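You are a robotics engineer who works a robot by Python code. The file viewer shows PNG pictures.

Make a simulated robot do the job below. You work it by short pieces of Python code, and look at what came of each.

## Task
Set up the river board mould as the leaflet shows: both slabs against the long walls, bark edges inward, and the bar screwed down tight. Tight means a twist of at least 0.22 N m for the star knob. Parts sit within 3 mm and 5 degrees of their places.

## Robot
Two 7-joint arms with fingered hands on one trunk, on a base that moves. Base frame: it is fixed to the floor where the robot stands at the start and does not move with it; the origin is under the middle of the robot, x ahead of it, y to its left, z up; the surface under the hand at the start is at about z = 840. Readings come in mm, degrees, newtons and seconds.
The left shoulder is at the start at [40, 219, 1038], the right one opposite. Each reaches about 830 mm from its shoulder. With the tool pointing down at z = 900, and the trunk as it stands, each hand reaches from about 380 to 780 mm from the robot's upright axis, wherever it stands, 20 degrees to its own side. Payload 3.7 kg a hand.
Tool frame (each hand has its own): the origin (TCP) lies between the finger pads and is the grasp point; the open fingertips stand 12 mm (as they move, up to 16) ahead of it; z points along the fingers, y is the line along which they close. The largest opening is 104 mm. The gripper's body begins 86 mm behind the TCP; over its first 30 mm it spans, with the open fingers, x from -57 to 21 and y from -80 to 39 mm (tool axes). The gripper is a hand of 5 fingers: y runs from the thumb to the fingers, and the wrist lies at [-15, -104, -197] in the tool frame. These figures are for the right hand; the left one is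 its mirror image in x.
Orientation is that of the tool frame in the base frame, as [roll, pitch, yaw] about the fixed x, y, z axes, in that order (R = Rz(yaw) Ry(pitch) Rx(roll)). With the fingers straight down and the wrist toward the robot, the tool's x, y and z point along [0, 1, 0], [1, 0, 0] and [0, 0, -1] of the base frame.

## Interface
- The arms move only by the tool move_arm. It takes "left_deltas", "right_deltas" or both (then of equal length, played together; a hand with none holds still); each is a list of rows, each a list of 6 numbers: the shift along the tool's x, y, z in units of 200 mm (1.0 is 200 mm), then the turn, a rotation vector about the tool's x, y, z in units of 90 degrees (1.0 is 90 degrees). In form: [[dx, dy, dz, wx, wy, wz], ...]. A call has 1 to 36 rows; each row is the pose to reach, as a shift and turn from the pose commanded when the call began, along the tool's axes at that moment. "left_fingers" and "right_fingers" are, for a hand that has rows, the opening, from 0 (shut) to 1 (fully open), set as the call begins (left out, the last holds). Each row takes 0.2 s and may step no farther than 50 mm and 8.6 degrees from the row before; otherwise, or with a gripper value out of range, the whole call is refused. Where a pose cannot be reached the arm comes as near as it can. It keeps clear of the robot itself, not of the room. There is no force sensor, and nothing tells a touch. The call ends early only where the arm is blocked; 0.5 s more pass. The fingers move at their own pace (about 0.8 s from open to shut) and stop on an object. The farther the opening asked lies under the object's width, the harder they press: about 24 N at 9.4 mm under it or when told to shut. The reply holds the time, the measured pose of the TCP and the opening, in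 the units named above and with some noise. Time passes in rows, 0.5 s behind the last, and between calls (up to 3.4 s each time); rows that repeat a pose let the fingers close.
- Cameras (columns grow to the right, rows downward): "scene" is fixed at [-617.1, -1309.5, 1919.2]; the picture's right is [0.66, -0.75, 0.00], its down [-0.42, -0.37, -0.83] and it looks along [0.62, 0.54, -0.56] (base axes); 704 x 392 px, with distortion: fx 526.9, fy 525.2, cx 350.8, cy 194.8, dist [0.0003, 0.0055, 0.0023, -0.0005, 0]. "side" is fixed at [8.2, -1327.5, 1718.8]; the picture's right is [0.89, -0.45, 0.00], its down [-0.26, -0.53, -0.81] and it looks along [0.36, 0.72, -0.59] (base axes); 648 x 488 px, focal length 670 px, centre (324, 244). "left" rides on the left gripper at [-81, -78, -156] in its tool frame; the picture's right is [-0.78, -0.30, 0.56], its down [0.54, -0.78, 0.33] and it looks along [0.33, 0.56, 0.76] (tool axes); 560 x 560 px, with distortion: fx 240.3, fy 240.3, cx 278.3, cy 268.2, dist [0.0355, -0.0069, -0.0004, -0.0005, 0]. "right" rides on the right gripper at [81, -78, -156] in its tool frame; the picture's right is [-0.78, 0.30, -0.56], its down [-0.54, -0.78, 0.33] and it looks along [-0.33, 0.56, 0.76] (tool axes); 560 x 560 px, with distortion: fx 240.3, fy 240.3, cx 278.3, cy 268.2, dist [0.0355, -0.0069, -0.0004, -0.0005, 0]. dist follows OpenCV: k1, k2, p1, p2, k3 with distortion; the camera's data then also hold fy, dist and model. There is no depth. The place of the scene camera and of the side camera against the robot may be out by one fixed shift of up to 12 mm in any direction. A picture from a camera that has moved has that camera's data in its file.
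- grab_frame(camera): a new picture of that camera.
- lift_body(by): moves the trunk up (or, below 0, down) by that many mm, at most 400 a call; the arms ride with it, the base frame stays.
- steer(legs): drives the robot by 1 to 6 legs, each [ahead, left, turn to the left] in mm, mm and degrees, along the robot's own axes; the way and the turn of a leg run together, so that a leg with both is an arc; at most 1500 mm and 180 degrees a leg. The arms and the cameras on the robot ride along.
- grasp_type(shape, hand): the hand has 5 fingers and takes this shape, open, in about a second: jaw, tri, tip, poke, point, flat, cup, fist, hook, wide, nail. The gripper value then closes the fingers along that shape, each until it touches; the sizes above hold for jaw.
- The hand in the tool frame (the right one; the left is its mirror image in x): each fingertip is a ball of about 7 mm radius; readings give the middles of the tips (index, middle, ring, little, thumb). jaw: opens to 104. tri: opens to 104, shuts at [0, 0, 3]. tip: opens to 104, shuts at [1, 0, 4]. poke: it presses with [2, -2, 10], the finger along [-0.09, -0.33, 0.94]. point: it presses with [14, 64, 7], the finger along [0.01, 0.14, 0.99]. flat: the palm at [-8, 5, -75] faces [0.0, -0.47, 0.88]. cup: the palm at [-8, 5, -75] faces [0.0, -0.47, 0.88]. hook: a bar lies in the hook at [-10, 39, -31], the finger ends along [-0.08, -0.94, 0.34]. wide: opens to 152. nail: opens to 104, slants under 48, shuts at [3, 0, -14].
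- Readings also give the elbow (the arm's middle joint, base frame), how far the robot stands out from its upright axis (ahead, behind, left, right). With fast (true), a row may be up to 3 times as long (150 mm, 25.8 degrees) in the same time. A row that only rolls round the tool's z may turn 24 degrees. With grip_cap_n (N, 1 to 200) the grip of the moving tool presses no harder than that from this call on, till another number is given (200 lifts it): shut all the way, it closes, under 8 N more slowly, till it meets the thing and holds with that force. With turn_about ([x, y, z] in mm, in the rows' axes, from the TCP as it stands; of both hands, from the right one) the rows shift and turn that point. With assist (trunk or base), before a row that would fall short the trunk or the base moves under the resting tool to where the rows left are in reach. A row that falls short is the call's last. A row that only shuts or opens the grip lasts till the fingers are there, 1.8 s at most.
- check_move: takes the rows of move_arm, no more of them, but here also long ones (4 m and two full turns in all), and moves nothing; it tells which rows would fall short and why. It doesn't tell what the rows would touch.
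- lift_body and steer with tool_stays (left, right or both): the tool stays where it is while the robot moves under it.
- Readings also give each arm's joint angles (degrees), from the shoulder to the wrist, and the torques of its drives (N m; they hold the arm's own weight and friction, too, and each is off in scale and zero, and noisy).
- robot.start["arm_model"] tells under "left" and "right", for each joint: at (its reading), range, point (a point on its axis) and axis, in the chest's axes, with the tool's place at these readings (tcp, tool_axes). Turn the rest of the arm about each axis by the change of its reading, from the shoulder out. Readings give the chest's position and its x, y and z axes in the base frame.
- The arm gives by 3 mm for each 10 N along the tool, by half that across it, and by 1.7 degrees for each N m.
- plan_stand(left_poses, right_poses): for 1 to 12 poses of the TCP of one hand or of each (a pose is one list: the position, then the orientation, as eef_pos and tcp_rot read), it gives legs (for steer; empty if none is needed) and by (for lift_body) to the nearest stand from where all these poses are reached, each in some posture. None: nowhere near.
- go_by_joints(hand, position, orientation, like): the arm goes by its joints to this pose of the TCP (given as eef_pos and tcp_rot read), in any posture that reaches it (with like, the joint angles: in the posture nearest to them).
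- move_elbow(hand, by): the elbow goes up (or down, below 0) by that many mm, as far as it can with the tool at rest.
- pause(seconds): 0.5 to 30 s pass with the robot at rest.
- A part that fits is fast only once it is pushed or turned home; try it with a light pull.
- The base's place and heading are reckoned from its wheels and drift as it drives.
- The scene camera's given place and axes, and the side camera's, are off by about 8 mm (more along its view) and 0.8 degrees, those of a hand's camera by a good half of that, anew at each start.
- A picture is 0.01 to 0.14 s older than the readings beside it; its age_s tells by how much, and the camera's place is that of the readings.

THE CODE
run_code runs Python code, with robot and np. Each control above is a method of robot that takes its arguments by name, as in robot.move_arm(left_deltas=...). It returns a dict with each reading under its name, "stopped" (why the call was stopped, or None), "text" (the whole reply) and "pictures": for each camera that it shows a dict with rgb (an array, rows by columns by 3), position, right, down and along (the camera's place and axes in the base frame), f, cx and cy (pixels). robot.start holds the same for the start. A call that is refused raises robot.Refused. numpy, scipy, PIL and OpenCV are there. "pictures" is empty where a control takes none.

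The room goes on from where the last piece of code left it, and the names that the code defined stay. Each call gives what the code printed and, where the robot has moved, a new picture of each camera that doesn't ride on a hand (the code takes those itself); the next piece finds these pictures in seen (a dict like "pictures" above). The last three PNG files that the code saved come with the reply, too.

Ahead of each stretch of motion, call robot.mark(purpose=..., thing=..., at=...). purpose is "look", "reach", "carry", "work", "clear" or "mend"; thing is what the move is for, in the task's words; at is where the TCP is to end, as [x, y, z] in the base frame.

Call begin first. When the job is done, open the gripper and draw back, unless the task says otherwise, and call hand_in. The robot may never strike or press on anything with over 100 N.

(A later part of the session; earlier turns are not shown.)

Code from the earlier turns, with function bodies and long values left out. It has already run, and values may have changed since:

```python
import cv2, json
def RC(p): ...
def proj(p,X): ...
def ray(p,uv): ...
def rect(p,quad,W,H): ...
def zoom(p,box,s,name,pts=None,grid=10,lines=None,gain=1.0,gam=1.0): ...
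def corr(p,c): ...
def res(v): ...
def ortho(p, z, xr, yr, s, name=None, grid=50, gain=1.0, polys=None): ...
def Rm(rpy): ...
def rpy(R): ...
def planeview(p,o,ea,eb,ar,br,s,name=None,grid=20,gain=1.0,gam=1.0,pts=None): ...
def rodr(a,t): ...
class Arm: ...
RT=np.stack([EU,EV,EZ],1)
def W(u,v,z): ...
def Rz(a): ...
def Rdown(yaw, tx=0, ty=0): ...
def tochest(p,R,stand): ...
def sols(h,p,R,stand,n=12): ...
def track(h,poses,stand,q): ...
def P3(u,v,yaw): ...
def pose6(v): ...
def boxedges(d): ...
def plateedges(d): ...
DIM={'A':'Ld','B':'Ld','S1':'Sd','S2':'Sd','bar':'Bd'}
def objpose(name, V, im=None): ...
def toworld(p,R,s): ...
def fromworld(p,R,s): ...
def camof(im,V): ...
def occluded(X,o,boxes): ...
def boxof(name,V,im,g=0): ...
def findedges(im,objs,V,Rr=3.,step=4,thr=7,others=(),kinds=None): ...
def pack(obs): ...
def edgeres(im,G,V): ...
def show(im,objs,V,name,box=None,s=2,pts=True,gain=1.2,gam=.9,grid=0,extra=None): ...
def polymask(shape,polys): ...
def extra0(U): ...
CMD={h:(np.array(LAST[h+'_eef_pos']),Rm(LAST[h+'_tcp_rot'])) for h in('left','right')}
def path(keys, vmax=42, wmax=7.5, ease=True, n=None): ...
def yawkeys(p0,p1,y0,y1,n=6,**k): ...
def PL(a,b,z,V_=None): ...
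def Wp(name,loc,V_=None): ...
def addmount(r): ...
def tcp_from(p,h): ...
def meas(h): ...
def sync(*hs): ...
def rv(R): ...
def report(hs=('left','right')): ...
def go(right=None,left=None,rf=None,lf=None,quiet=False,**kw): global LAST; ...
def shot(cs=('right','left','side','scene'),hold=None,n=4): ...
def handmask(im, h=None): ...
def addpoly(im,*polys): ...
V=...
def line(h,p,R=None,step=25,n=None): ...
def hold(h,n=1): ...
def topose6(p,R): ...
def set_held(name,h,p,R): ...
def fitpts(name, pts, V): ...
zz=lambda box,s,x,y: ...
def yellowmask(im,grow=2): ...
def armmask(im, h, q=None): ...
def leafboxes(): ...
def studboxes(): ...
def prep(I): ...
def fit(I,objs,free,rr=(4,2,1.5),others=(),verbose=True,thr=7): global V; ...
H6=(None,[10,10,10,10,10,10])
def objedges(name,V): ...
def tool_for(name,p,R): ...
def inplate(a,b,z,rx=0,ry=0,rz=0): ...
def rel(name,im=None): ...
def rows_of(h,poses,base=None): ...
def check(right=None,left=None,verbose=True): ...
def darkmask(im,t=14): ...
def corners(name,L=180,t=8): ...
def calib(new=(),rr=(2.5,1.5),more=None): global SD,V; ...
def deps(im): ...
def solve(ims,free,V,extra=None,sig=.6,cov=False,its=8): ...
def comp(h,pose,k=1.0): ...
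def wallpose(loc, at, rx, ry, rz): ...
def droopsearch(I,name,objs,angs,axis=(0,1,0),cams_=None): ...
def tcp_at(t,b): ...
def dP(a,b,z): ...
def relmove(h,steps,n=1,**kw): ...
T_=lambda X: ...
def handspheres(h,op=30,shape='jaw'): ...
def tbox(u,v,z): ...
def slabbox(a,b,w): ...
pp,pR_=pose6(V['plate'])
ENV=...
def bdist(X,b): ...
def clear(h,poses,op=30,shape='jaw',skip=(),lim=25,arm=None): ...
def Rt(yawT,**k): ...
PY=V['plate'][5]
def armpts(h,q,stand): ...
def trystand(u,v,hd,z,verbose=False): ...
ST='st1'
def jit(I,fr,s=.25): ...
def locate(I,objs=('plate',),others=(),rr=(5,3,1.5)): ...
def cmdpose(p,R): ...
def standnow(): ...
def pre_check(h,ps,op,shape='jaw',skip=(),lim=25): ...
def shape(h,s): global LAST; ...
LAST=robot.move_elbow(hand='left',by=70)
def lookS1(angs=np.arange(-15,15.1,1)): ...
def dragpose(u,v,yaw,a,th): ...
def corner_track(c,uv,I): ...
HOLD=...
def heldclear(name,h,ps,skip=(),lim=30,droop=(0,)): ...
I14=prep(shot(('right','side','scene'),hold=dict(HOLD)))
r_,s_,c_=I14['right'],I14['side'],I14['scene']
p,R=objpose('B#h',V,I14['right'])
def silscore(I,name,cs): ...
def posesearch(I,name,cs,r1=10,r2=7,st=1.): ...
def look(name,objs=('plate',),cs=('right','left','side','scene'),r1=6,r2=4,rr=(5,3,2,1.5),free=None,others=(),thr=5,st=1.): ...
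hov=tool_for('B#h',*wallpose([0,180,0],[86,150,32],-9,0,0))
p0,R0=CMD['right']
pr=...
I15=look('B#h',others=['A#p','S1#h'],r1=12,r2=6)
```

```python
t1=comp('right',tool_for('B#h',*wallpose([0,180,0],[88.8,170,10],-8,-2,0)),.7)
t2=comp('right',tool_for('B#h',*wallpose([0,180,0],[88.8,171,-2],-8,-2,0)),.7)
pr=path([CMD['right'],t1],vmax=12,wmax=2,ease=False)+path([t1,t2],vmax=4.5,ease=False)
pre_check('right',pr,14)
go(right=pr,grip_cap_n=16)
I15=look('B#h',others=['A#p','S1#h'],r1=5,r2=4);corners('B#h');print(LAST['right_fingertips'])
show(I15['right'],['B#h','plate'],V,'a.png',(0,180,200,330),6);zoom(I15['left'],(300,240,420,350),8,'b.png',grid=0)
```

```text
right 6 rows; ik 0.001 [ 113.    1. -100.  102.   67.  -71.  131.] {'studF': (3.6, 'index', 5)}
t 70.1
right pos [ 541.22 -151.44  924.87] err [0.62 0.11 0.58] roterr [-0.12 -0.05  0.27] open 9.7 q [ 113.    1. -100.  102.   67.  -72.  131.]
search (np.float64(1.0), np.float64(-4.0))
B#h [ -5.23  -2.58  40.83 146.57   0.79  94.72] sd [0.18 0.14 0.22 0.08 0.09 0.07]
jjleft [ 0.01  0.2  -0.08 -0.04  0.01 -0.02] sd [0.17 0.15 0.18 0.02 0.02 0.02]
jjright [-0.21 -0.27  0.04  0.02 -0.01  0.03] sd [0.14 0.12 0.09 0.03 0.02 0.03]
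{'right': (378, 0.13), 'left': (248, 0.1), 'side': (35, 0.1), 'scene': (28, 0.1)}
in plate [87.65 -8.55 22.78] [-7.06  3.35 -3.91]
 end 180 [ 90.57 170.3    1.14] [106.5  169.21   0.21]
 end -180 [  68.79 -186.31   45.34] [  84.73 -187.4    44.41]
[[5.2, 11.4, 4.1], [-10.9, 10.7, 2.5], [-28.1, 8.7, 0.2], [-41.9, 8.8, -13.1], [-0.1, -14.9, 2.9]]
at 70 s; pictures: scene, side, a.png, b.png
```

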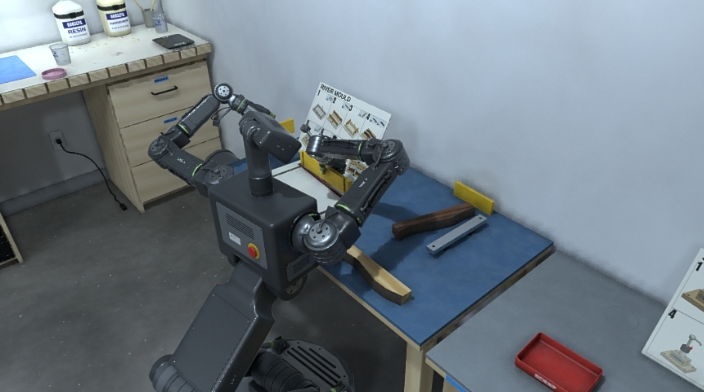

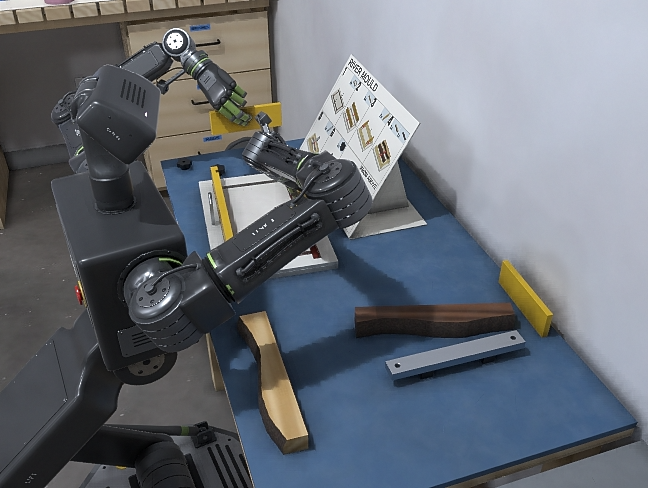

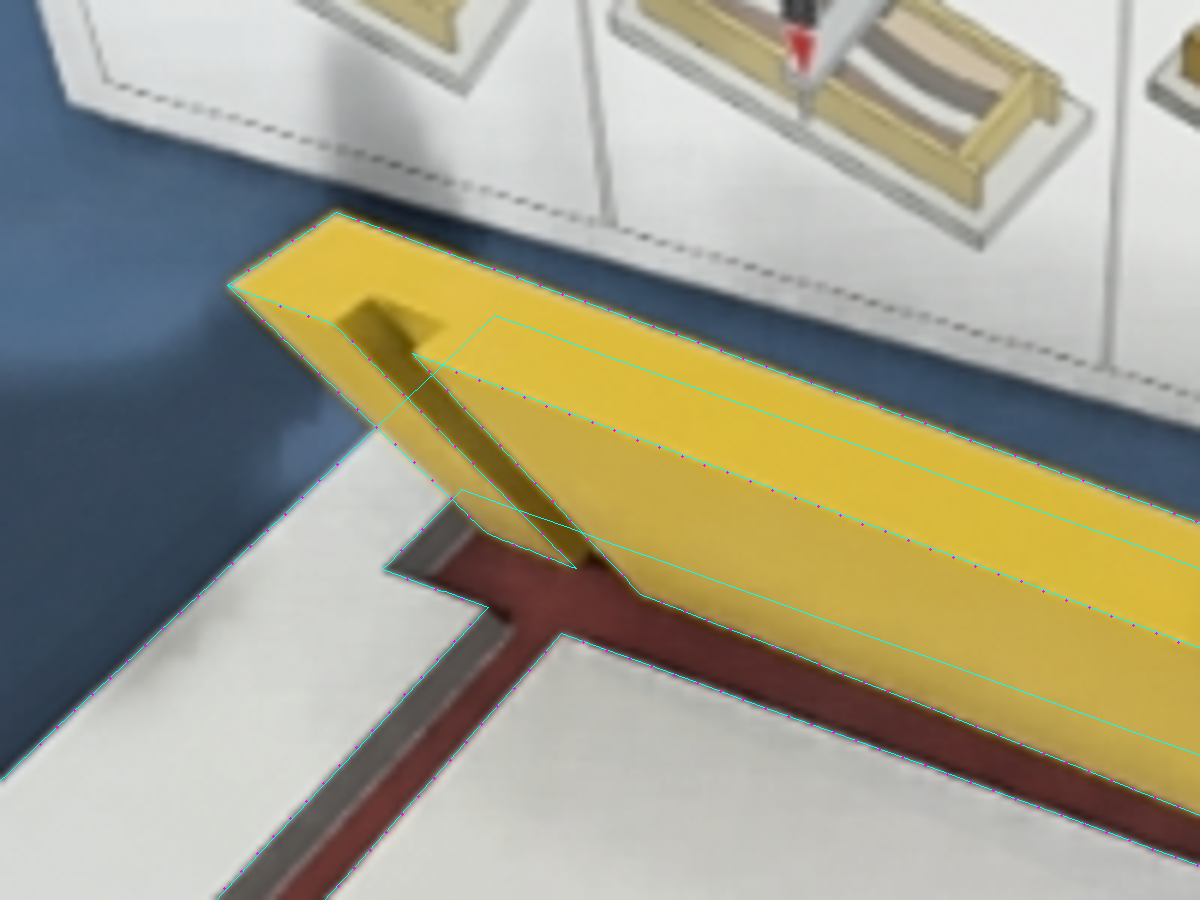

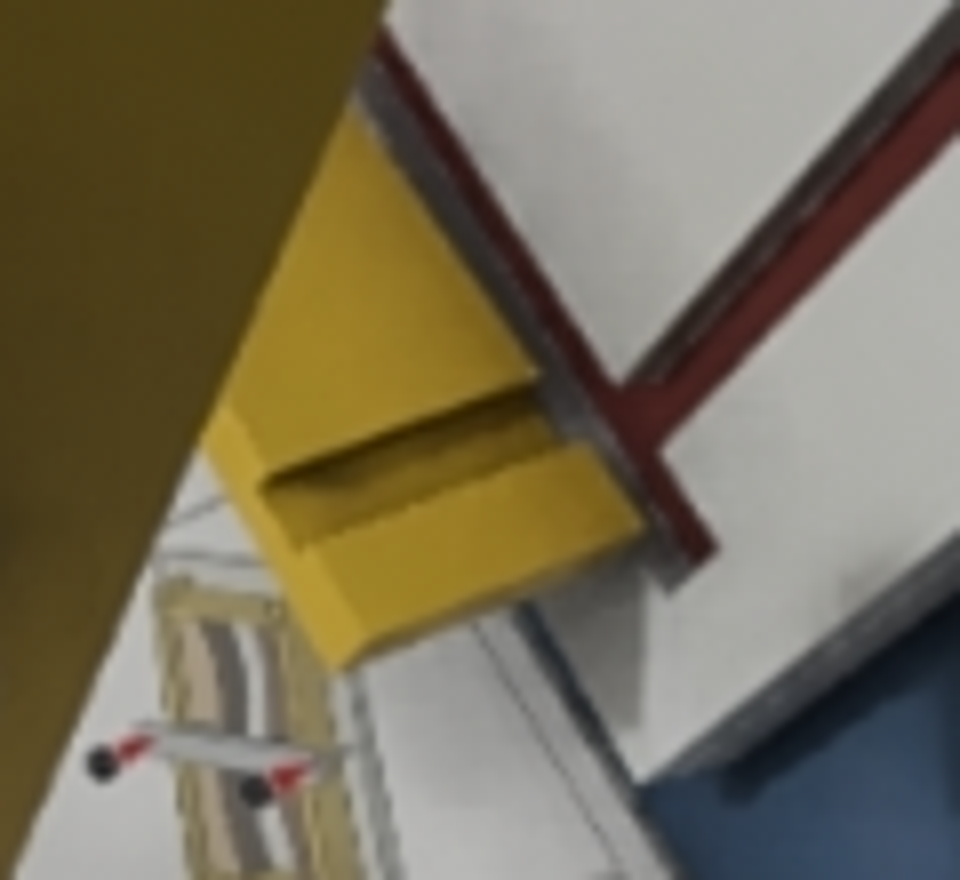

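```python
print(V['B#h'])
t1=comp('right',tool_for('B#h',*wallpose([0,180,0],[90,171,0],-7,-1.5,0)),.8)
t2=comp('right',tool_for('B#h',*wallpose([0,180,0],[88.2,171,-2],-7,-1.5,0)),.8)
pr=path([CMD['right'],t1],wmax=1.6,ease=False)+path([t1,t2],n=2,ease=False)
pre_check('right',pr,14)
go(right=pr)
I15=look('B#h',others=['A#p','S1#h'],r1=4,r2=5);corners('B#h');print(LAST['right_fingertips'])
show(I15['right'],['B#h','plate'],V,'a.png',(0,180,200,330),6);zoom(I15['left'],(300,240,420,350),8,'b.png',grid=0)
```

```text
[ -5.23  -2.58  40.83 146.57   0.79  94.72]
right 6 rows; ik 0.0 [ 113.    1. -101.  105.   61.  -71.  131.] {'studF': (1.9, 'index', 3)}
t 71.6
right pos [ 539.01 -149.49  921.73] err [ 0.36  0.38 -0.1 ] roterr [ 0.05  0.11 -0.14] open 9.7 q [ 114.    1. -102.  105.   62.  -70.  132.]
search (np.float64(0.0), np.float64(-1.0))
B#h [ -4.72  -2.27  40.31 147.05   1.39  95.2 ] sd [0.19 0.13 0.25 0.1  0.09 0.07]
jjleft [ 0.01  0.2  -0.06 -0.04  0.01 -0.01] sd [0.17 0.15 0.18 0.02 0.02 0.02]
jjright [-0.11 -0.5  -0.36  0.02 -0.01  0.04] sd [0.14 0.12 0.09 0.03 0.02 0.02]
{'right': (382, 0.12), 'left': (241, 0.1), 'side': (32, 0.11), 'scene': (21, 0.08)}
in plate [87.65 -7.06 20.1 ] [-6.38 -1.64 -1.11]
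 end 180 [ 83.7  171.93  -0.14] [ 99.69 171.62   0.32]
 end -180 [  75.61 -185.75   39.88] [  91.61 -186.06   40.34]
[[5.2, 11.4, 4.1], [-10.9, 10.7, 2.5], [-28.1, 8.7, 0.2], [-41.9, 8.8, -13.1], [-0.1, -14.9, 2.9]]
at 72 s; pictures: scene, side, a.png, b.png
```

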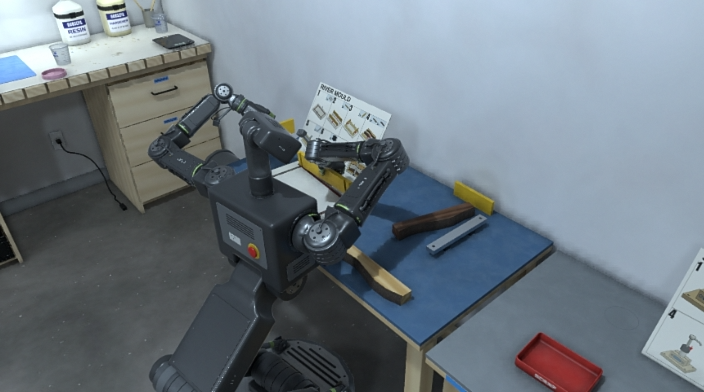

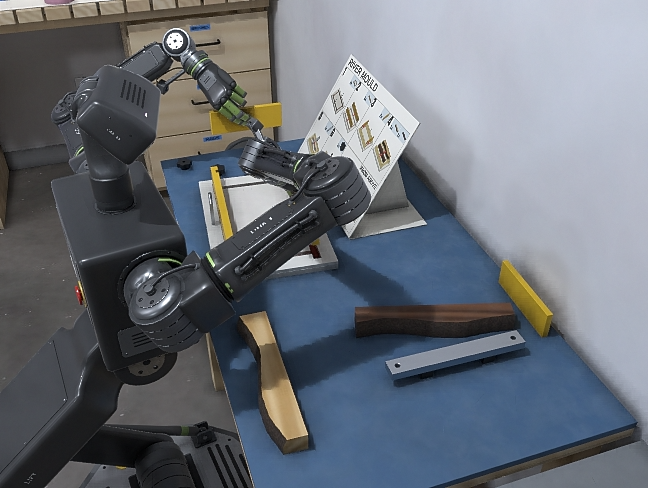

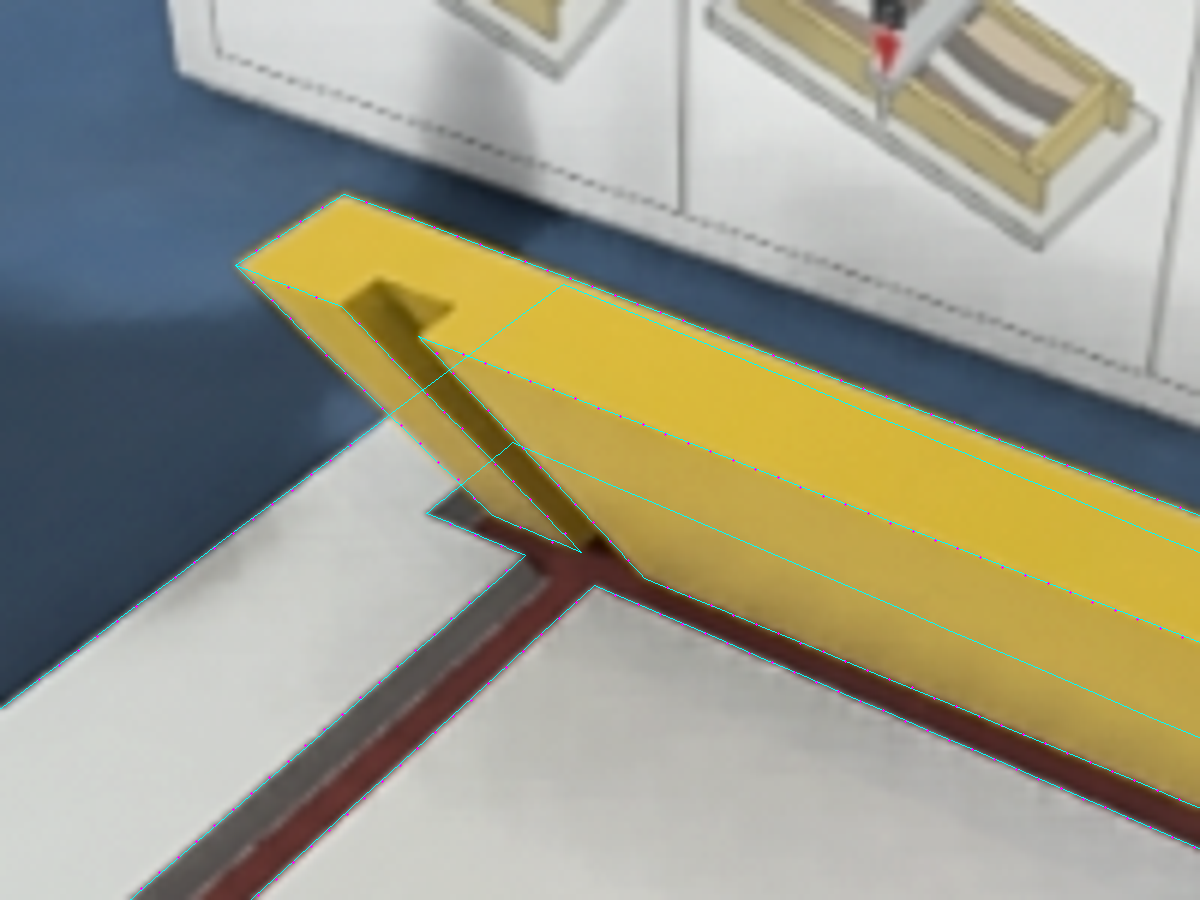

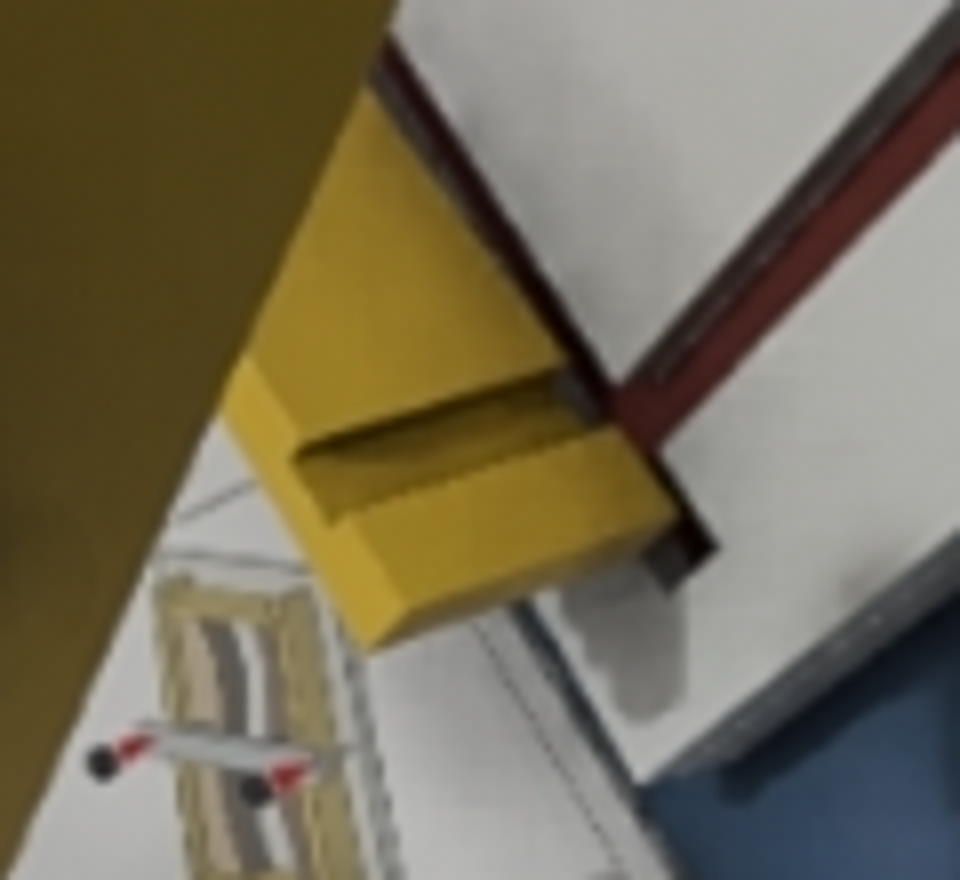

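```python
t1=comp('right',tool_for('B#h',*wallpose([0,180,0],[86.9,172,-1],-6.4,-1.5,0.3)))
t2=comp('right',tool_for('B#h',*wallpose([0,180,0],[87.3,173,-8],-6.8,-1.0,0.2)))
pr=path([CMD['right'],t1],n=4,ease=False)+path([t1,t2],n=3,ease=False)
go(right=pr)
I15=look('B#h',others=['A#p','S1#h'],r1=3,r2=3);corners('B#h')
show(I15['right'],['B#h','plate'],V,'a.png',(0,180,200,330),6);zoom(I15['left'],(300,240,420,350),8,'b.png',grid=0)
```

```text
t 73.3
right pos [ 539.9  -149.71  915.9 ] err [ 0.26 -1.3   0.78] roterr [-0.13 -0.17  0.04] open 9.7 q [ 113.    1. -102.  104.   62.  -69.  130.]
search (np.float64(0.0), np.float64(0.0))
B#h [ -3.81  -2.28  41.73 147.31   1.17  95.57] sd [0.18 0.15 0.25 0.09 0.11 0.07]
jjleft [ 0.03  0.2  -0.08 -0.04  0.01 -0.02] sd [0.17 0.15 0.18 0.02 0.02 0.02]
jjright [-0.99 -0.37  0.45  0.04 -0.06  0.06] sd [0.14 0.12 0.1  0.03 0.03 0.02]
{'right': (332, 0.14), 'left': (232, 0.1), 'side': (30, 0.1), 'scene': (24, 0.21)}
in plate [87.88 -6.04 13.28] [-6.65 -0.94  0.15]
 end 180 [ 79.76 172.73  -7.69] [ 95.76 172.77  -7.43]
 end -180 [  80.01 -184.85   34.  ] [  96.   -184.81   34.26]
at 73 s; pictures: scene, side, a.png, b.png
```

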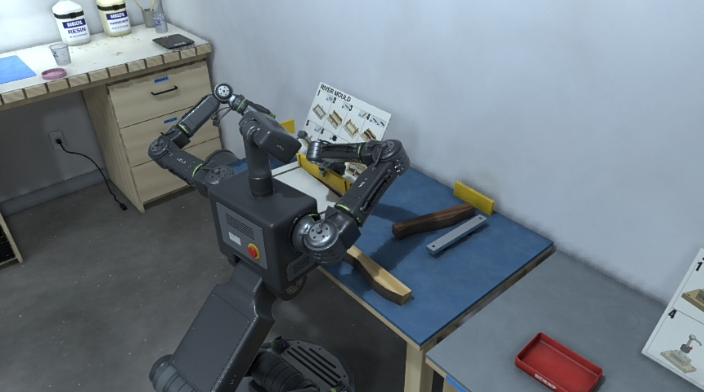

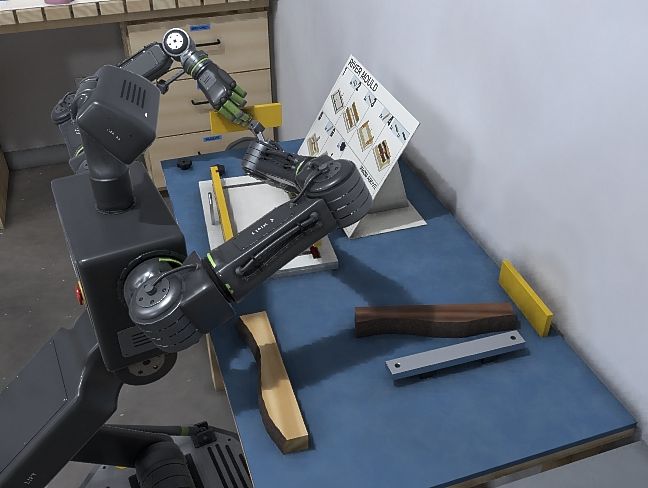

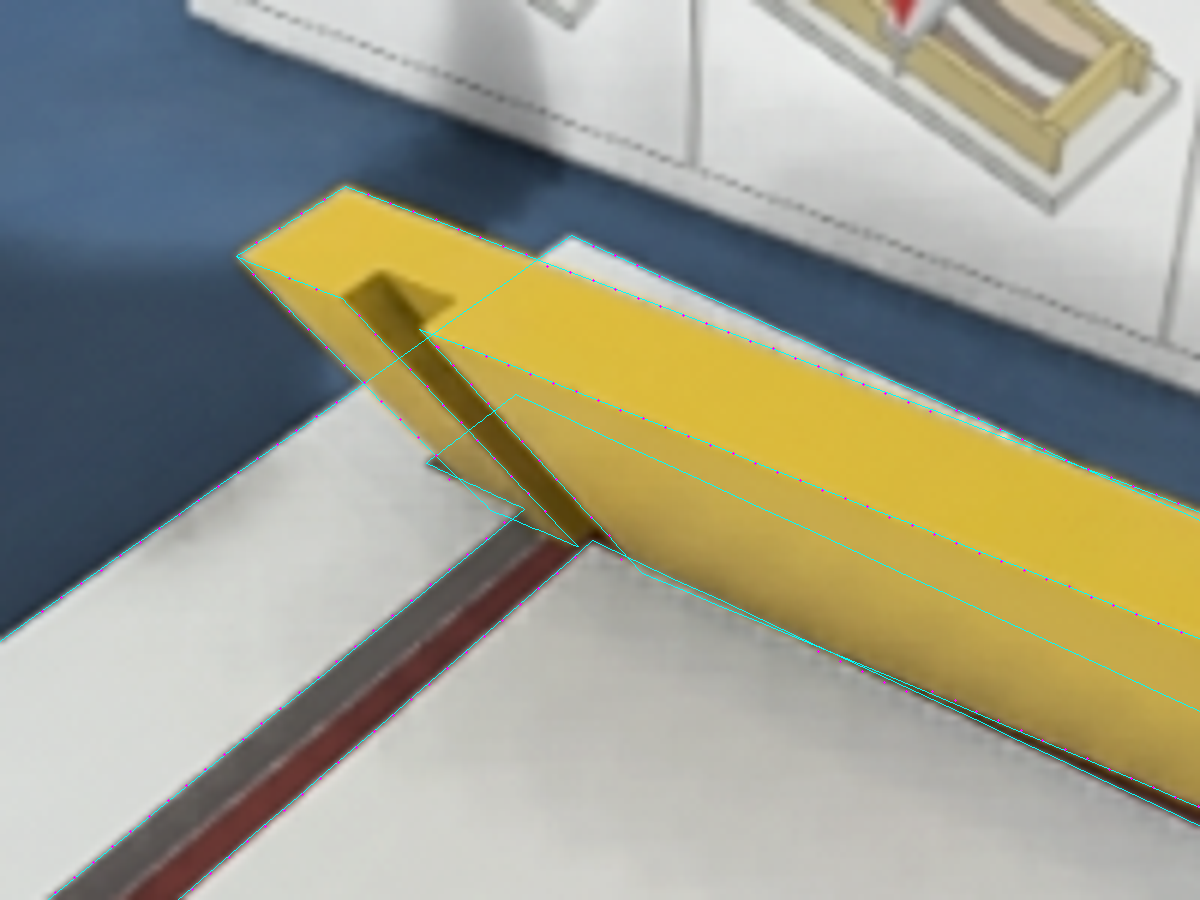

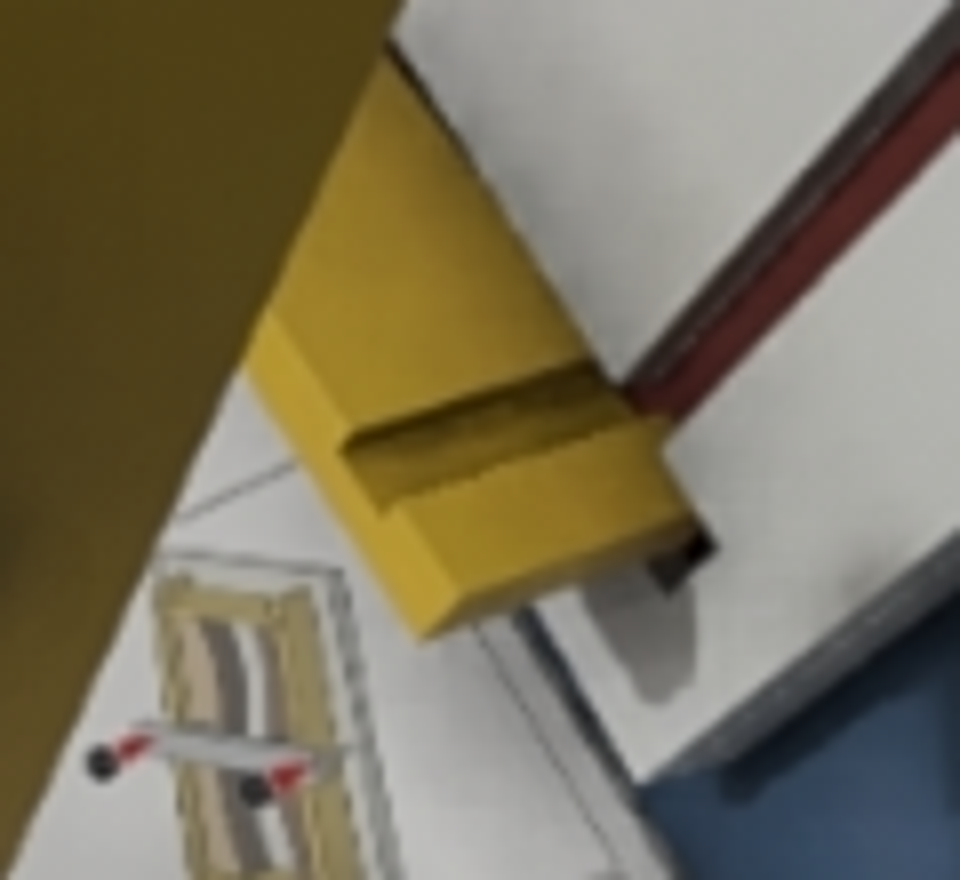

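```python
robot.mark(purpose='work',thing='second long wall',at=list(cmdpose(PL(88.2,-19,29),np.eye(3))[0]))
ks=[CMD['right']]+[comp('right',tool_for('B#h',*wallpose([0,180,0],at,rx,ry,0))) for at,rx,ry in[([88,178,-8],-4.5,-.5),([88.1,181.2,-8.3],-2.2,0),([88.1,180.6,-9],0,0),([88.1,180.3,-12],0,0)]]
pr=sum([path([a,b],n=n,ease=False) for a,b,n in zip(ks[:-1],ks[1:],(2,3,3,1))],[])
pre_check('right',pr,14)
go(right=pr)
I15=look('B#h',others=['A#p','S1#h'],r1=3,r2=2);corners('B#h')
show(I15['right'],['B#h','plate'],V,'a.png',(0,170,450,450),3);show(I15['left'],['B#h','plate'],V,'b.png',(220,60,460,360),4)
```

```text
right 9 rows; ik 0.001 [ 108.    3. -105.  108.   51.  -66.  139.] {'studF': (-2.8, 'index', 4), 'plate': (2.6, 'ring', 8), 'table': (24.1, 'ring', 8)}
t 75.4
right pos [ 544.09 -146.96  893.  ] err [ 3.22 -0.21  5.17] roterr [ 0.16 -0.16 -0.06] open 9.8 q [ 108.    3. -104.  108.   51.  -66.  139.]
search (np.float64(-1.0), np.float64(0.0))
B#h [ -5.28  -2.99  40.35 146.91   1.28  95.16] sd [0.19 0.32 0.32 0.11 0.2  0.15]
jjleft [-0.14  0.09  0.05 -0.02  0.   -0.  ] sd [0.18 0.16 0.2  0.03 0.02 0.02]
jjright [-0.26  0.31  0.13 -0.02 -0.01  0.  ] sd [0.15 0.18 0.14 0.03 0.03 0.03]
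{'right': (238, 0.11), 'left': (207, 0.1), 'side': (22, 0.14), 'scene': (18, 0.17)}
in plate [90.19  0.17 -7.17] [-0.12 -0.24  0.18]
 end 180 [ 81.64 180.14  -7.58] [ 97.64 180.19  -7.51]
 end -180 [  82.74 -179.85   -6.83] [  98.74 -179.8    -6.77]
at 75 s; pictures: scene, side, a.png, b.png
```

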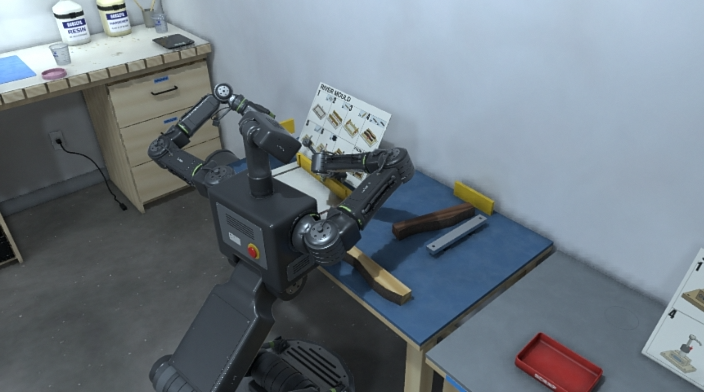

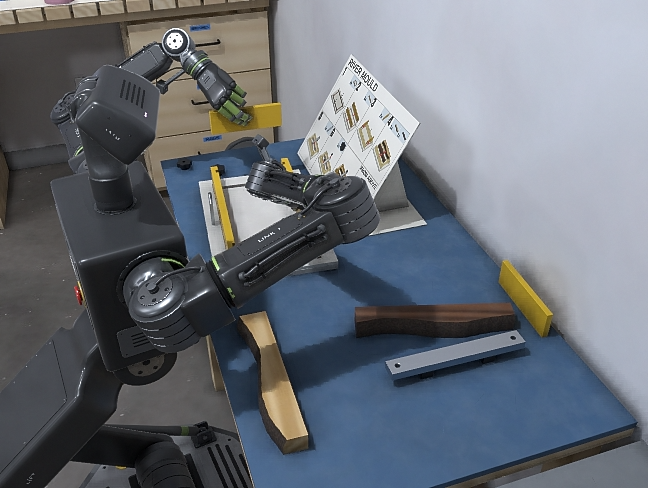

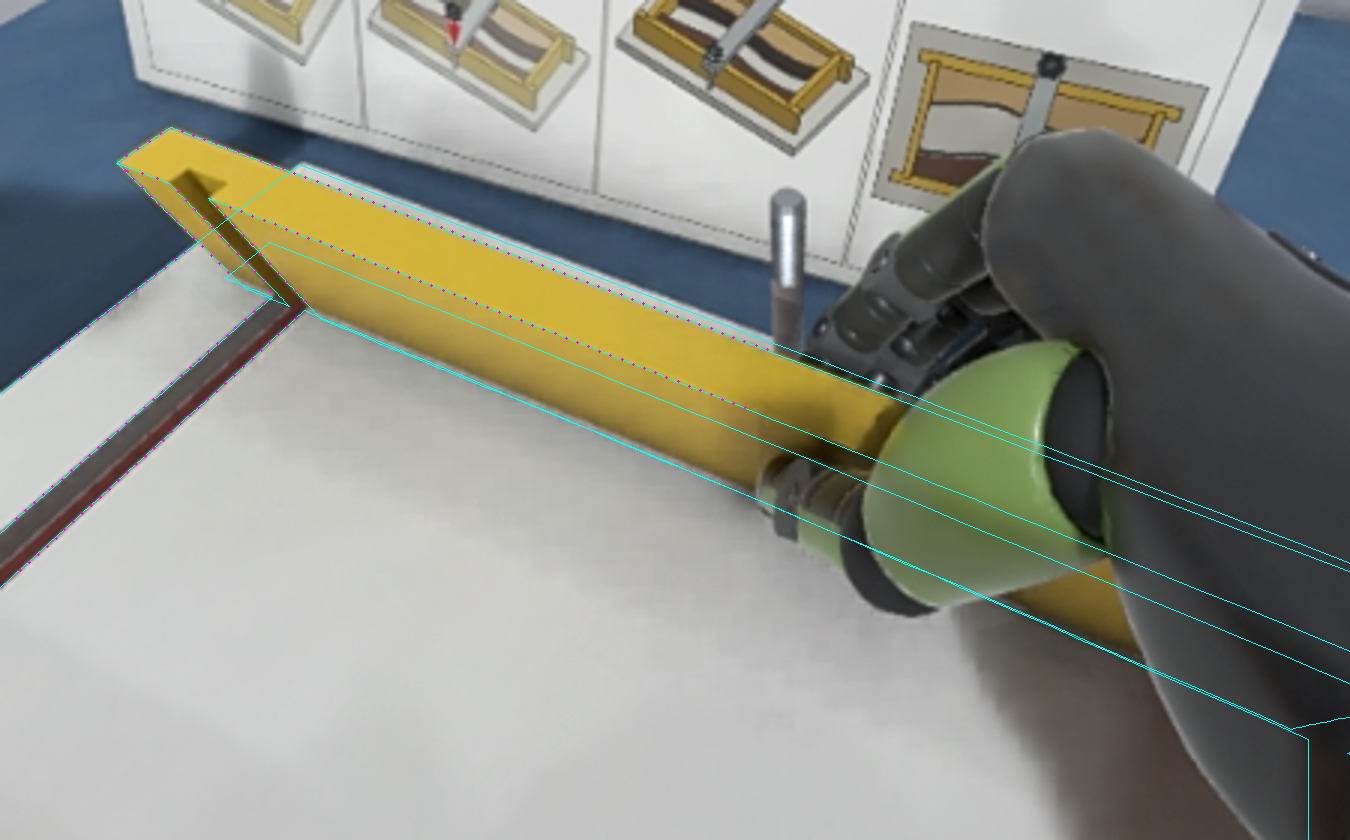

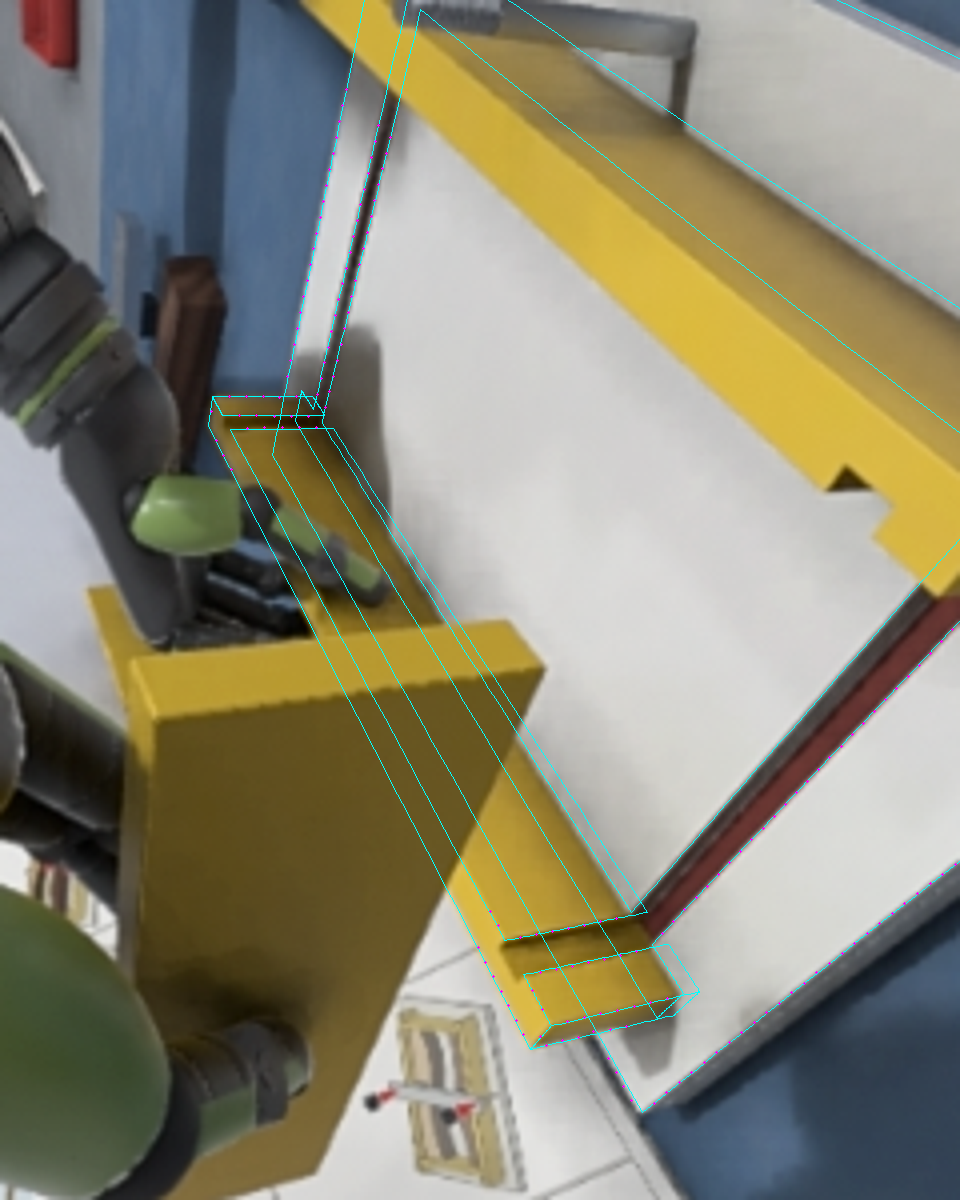

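```python
ENV['B']=(pp,pR_,np.array([80.3,-180,0.]),np.array([96.3,180,47.]))
robot.mark(purpose='clear',thing='second long wall',at=list(cmdpose(PL(40,-150,150),np.eye(3))[0]))
p0,R0=CMD['right'];mp=meas('right')[0]
watch=cmdpose(PL(10,-90,170),Rdown(PY+55,ty=10))
pr=[(mp+dP(-1.5,-1,0),R0),(mp+dP(-1.5,-5,3),R0)]+path([(mp+dP(-1.5,-5,3),R0),(mp+dP(-1.5,-25,55),R0),(mp+dP(-20,-45,105),Rdown(PY+15,ty=25)),watch],vmax=34)
pre_check('right',pr,30)
if check(pr):
    go(right=pr,rf=30);HOLD={'S1#h':'left'}
    V['B#p']=np.array([88.1,0,-8,0,0,0.])
    I16=prep(shot(hold=dict(HOLD)));Vs={k:v.copy() for k,v in V.items()}
    If={k:I16[k] for k in('side','scene')}
    fit(If,['plate'],{'plate':(None,[5,5,0,0,0,2])},rr=(3,1.5),others=['A#p','B#p','S1#h']);print('was',Vs['plate'])
    show(I16['right'],['plate','A#p','B#p','S1#h'],V,'a.png');show(I16['left'],['plate','A#p','B#p'],V,'b.png',(200,0,560,400),3)
```

```text
right 13 rows; ik 0.0 [122.  16. -86. 108.  97. -63.  61.] {'plate': (8.1, 'ring', 0), 'studF': (-3.0, 'index', 0), 'B': (0.8, 'thumb', 2)}
every row is in reach
t 78.5
right pos [ 447.39 -199.24 1034.57] err [ 1.04 -0.01  1.21] roterr [-0.09  0.04 -0.23] open 29.5 q [121.  16. -84. 108.  96. -65.  61.]
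plate [ 458.49 -110.82  863.36    0.      0.    -13.08] sd [0.58 0.58 0.   0.   0.   0.32]
{'side': (32, 0.07), 'scene': (12, 0.09)}
was [ 458.91 -110.84  863.36    0.      0.    -13.05]
at 78 s; pictures: scene, side, a.png, b.png
```

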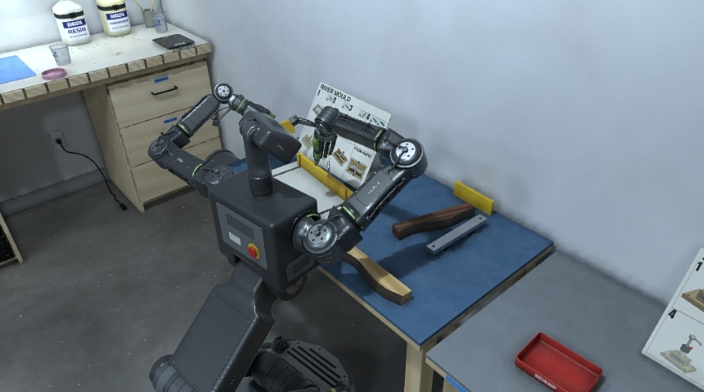

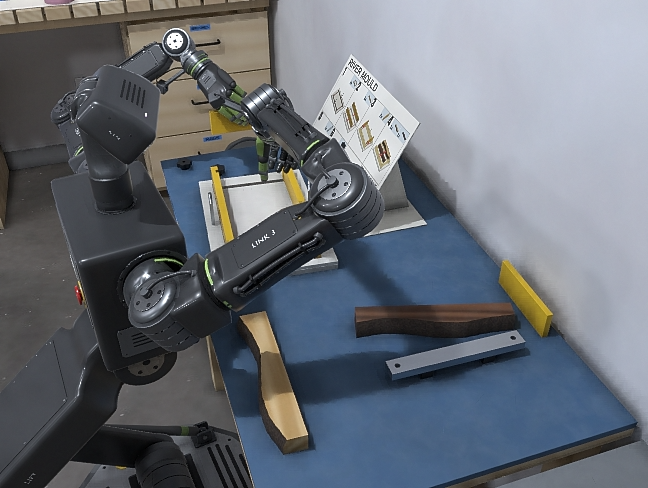

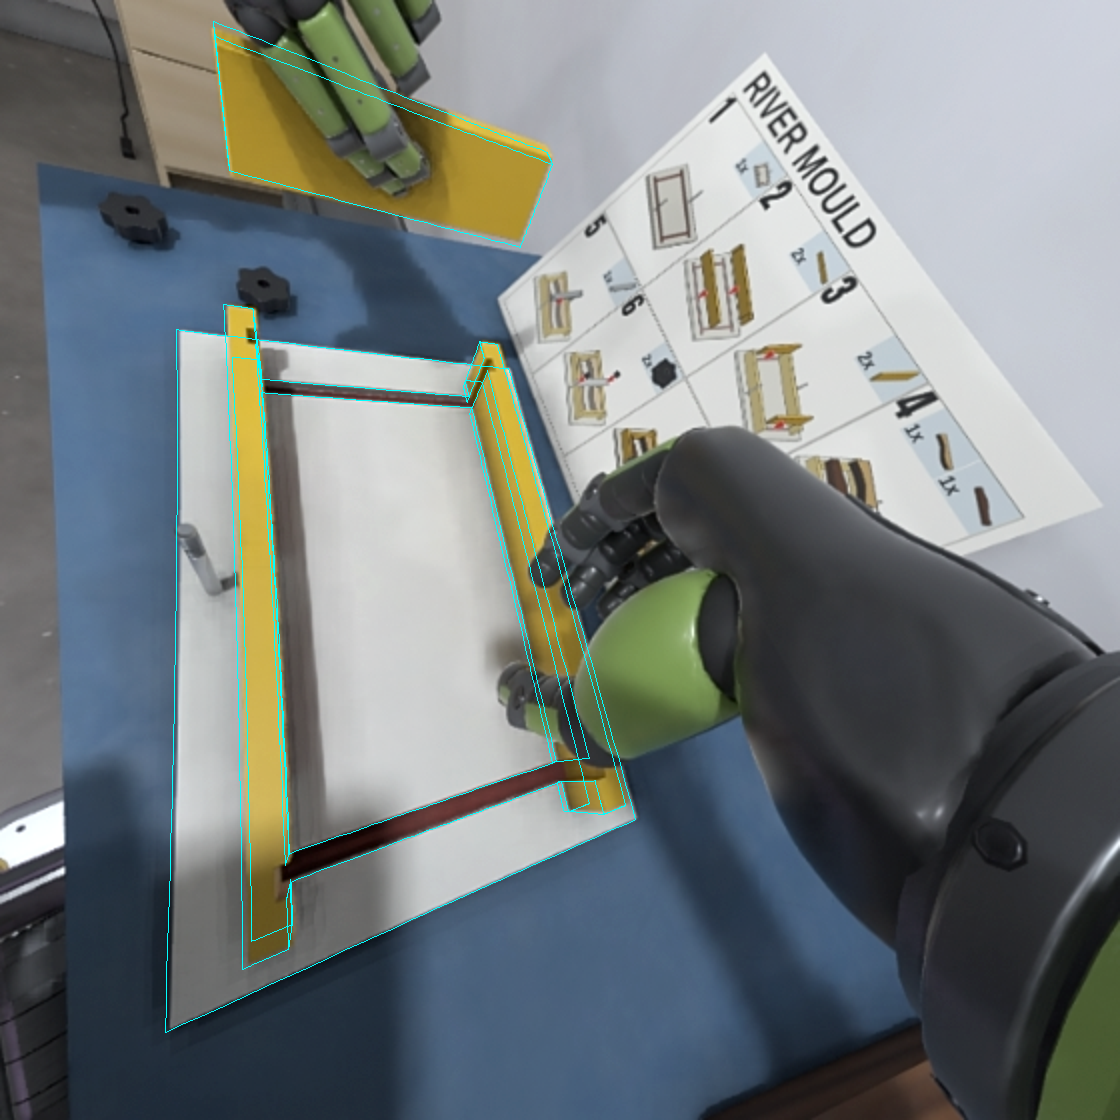

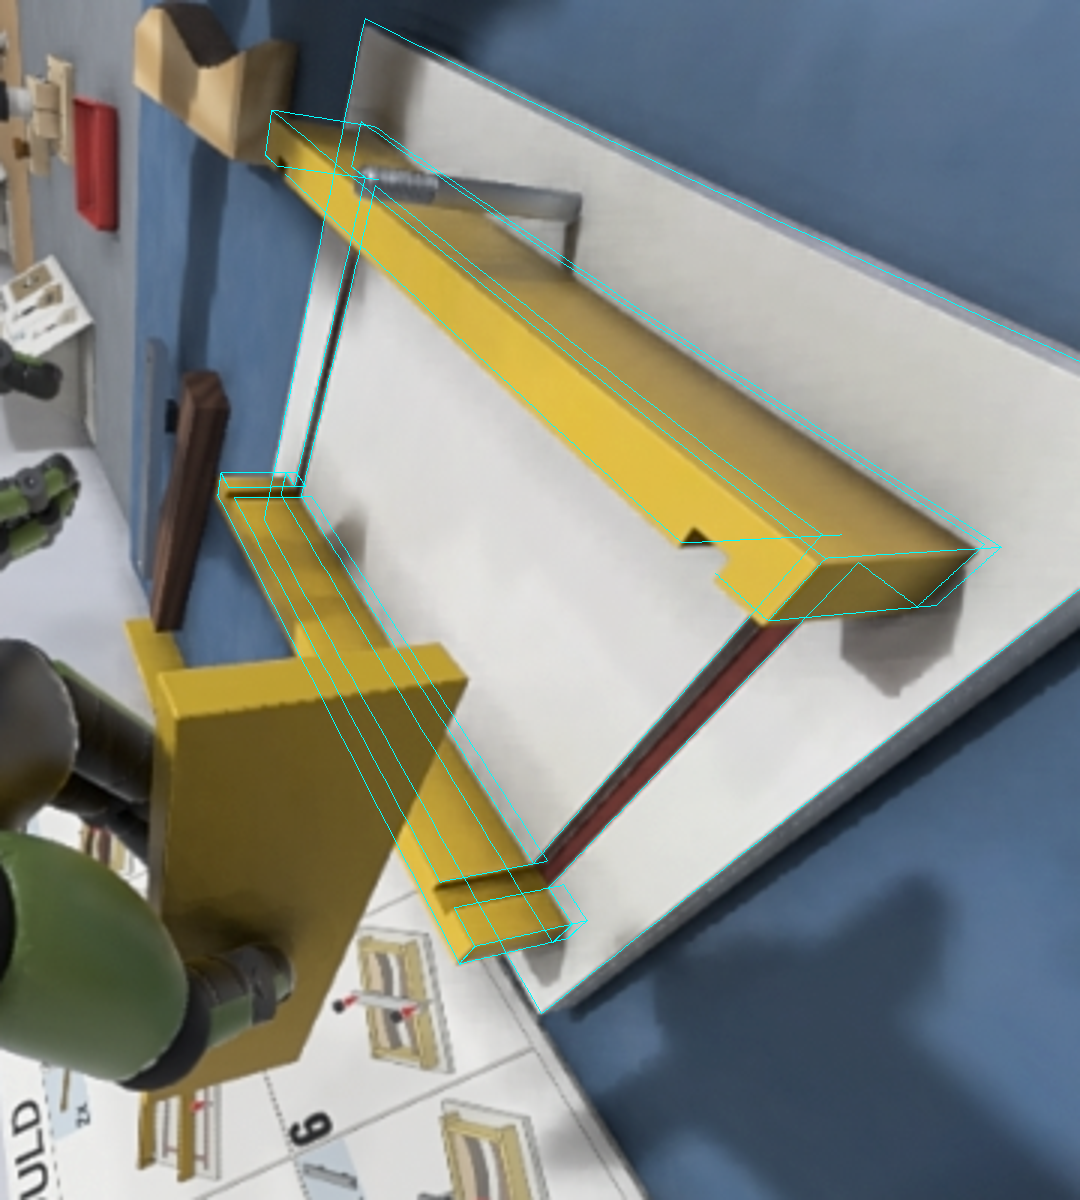

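```python
V['plate']=Vs['plate'].copy()
q=camof(I14['right'],dict(V,jjright=np.zeros(6)));Vb=dict(V);Vb['B#h']=np.array([-5.41,-2.84,40.08,144.46,1.03,92.17]);p,R=objpose('B#h',Vb,I14['right'])
for uv in[(51.3,243.2),(57,239),(69.3,242.8),(64.3,247.8),(33.2,238),(50.3,224.6)]:
    d=ray(q,[uv])[0]@R;o=(q['position']-p)@R;print((o+d*(55.3-o[2])/d[2]).round(1),end=' ')
STF=(None,[2,2,.2]);WALLP=lambda a,rz:(np.array([a,0,-8.,0,0,rz]),[.4,.5,.4,.03,1.5,.03])
def lookS(name,objs=('plate','A#p','B#p'),**k):
    fr={ST:STF,'A#p':WALLP(-88.1,180),'B#p':WALLP(88.1,0)}
    return look(name,objs=objs,free=fr,**k)
def cornS(name):
    p,R=rel(name);print('in plate',p,rpy(R))
    for y in(85,-85): print(' end',y,p+R@[-6,y,0],p+R@[6,y,0])
I17=lookS('S1#h',r1=4,r2=4);cornS('S1#h')
hov=tool_for('S1#h',*wallpose([0,85,0],[82.8,156.8,56],-8,1.5,-90))
pl=path([CMD['left'],comp('left',hov,.5)],vmax=24)
pre_check('left',pl+[tool_for('S1#h',*wallpose([0,0,0],[0,156,-8],0,0,-90))],12,'tip')
if check(left=pl+[tool_for('S1#h',*wallpose([0,0,0],[0,156,-8],0,0,-90))]):
    robot.mark(purpose='carry',thing='first short wall',at=list(tool_for('S1#h',*wallpose([0,0,0],[0,156,-8],0,0,-90))[0]))
    go(left=pl);I17=lookS('S1#h',r1=4,r2=4);cornS('S1#h')
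    show(I17['right'],['S1#h','A#p','B#p'],V,'a.png',(90,60,290,240),6);show(I17['left'],['S1#h','A#p','B#p'],V,'b.png',(200,100,500,420),4)
```

```text
[ -7.  163.1  55.3] [ -2.1 162.8  55.3] [ -2.  150.6  55.3] [ -7.4 149.9  55.3] [ -7.5 180.9  55.3] [  8.7 181.4  55.3] search (np.float64(0.0), np.float64(2.0))
S1#h [-19.75  -3.14  23.76 134.39  -2.12  86.22] sd [0.18 0.24 0.18 0.07 0.16 0.17]
st1 [ 0.89 -0.9  -0.06] sd [0.24 0.27 0.03]
A#p [-87.79  -0.03  -7.96  -0.01  -0.16 180.01] sd [0.2  0.15 0.21 0.03 0.21 0.02]
B#p [88.12 -0.27 -7.63 -0.01 -0.09  0.02] sd [0.29 0.16 0.25 0.03 0.39 0.03]
jjleft [ 0.03  0.09 -0.23  0.01  0.02  0.01] sd [0.17 0.2  0.2  0.02 0.02 0.02]
jjright [ 0.26  0.08 -0.2   0.    0.01 -0.  ] sd [0.19 0.2  0.16 0.02 0.03 0.02]
{'right': (496, 0.1), 'left': (442, 0.09), 'side': (55, 0.1), 'scene': (26, 0.16)}
in plate [  1.79 191.24 132.69] [ -0.7   -1.19 -85.69]
 end 85 [ 86.1  203.59 131.53] [ 87.   191.63 131.78]
 end -85 [-83.41 190.86 133.61] [-82.51 178.89 133.86]
left 6 rows; ik 0.001 [  92.  100.  -92.  114.  137.  -58. -124.] {'plate': (8.2, 'index', 5), 'A': (15.0, 'palm', 5)}
every row is in reach
t 79.8
left pos [491.62  37.24 960.46] err [ 0.04 -2.83 -1.8 ] roterr [-0.09 -0.01 -0.02] open 7.0 q [  98.   93.  -80.  109.  133.  -75. -104.]
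search (np.float64(-2.0), np.float64(-1.0))
S1#h [-19.52  -3.86  23.24 134.26  -2.25  86.31] sd [0.22 0.24 0.21 0.09 0.17 0.17]
st1 [ 1.21 -0.47 -0.07] sd [0.23 0.27 0.03]
A#p [-87.88   0.05  -7.82  -0.01  -0.27 180.  ] sd [0.2  0.15 0.24 0.03 0.21 0.02]
B#p [88.14 -0.32 -7.74 -0.01 -0.14  0.02] sd [0.3  0.15 0.26 0.03 0.39 0.03]
jjleft [-0.07  0.36 -0.55 -0.01 -0.01 -0.  ] sd [0.17 0.2  0.2  0.02 0.02 0.02]
jjright [ 0.39  0.36 -0.42 -0.01  0.01 -0.  ] sd [0.19 0.2  0.16 0.02 0.03 0.02]
{'right': (438, 0.09), 'left': (449, 0.11), 'side': (60, 0.1), 'scene': (29, 0.16)}
in plate [ -1.05 155.92  66.93] [ -8.12   1.59 -90.07]
 end 85 [ 83.1  162.15  55.1 ] [ 83.09 150.16  54.77]
 end -85 [-85.2  161.68  79.1 ] [-85.21 149.68  78.77]
at 80 s; pictures: scene, side, a.png, b.png
```

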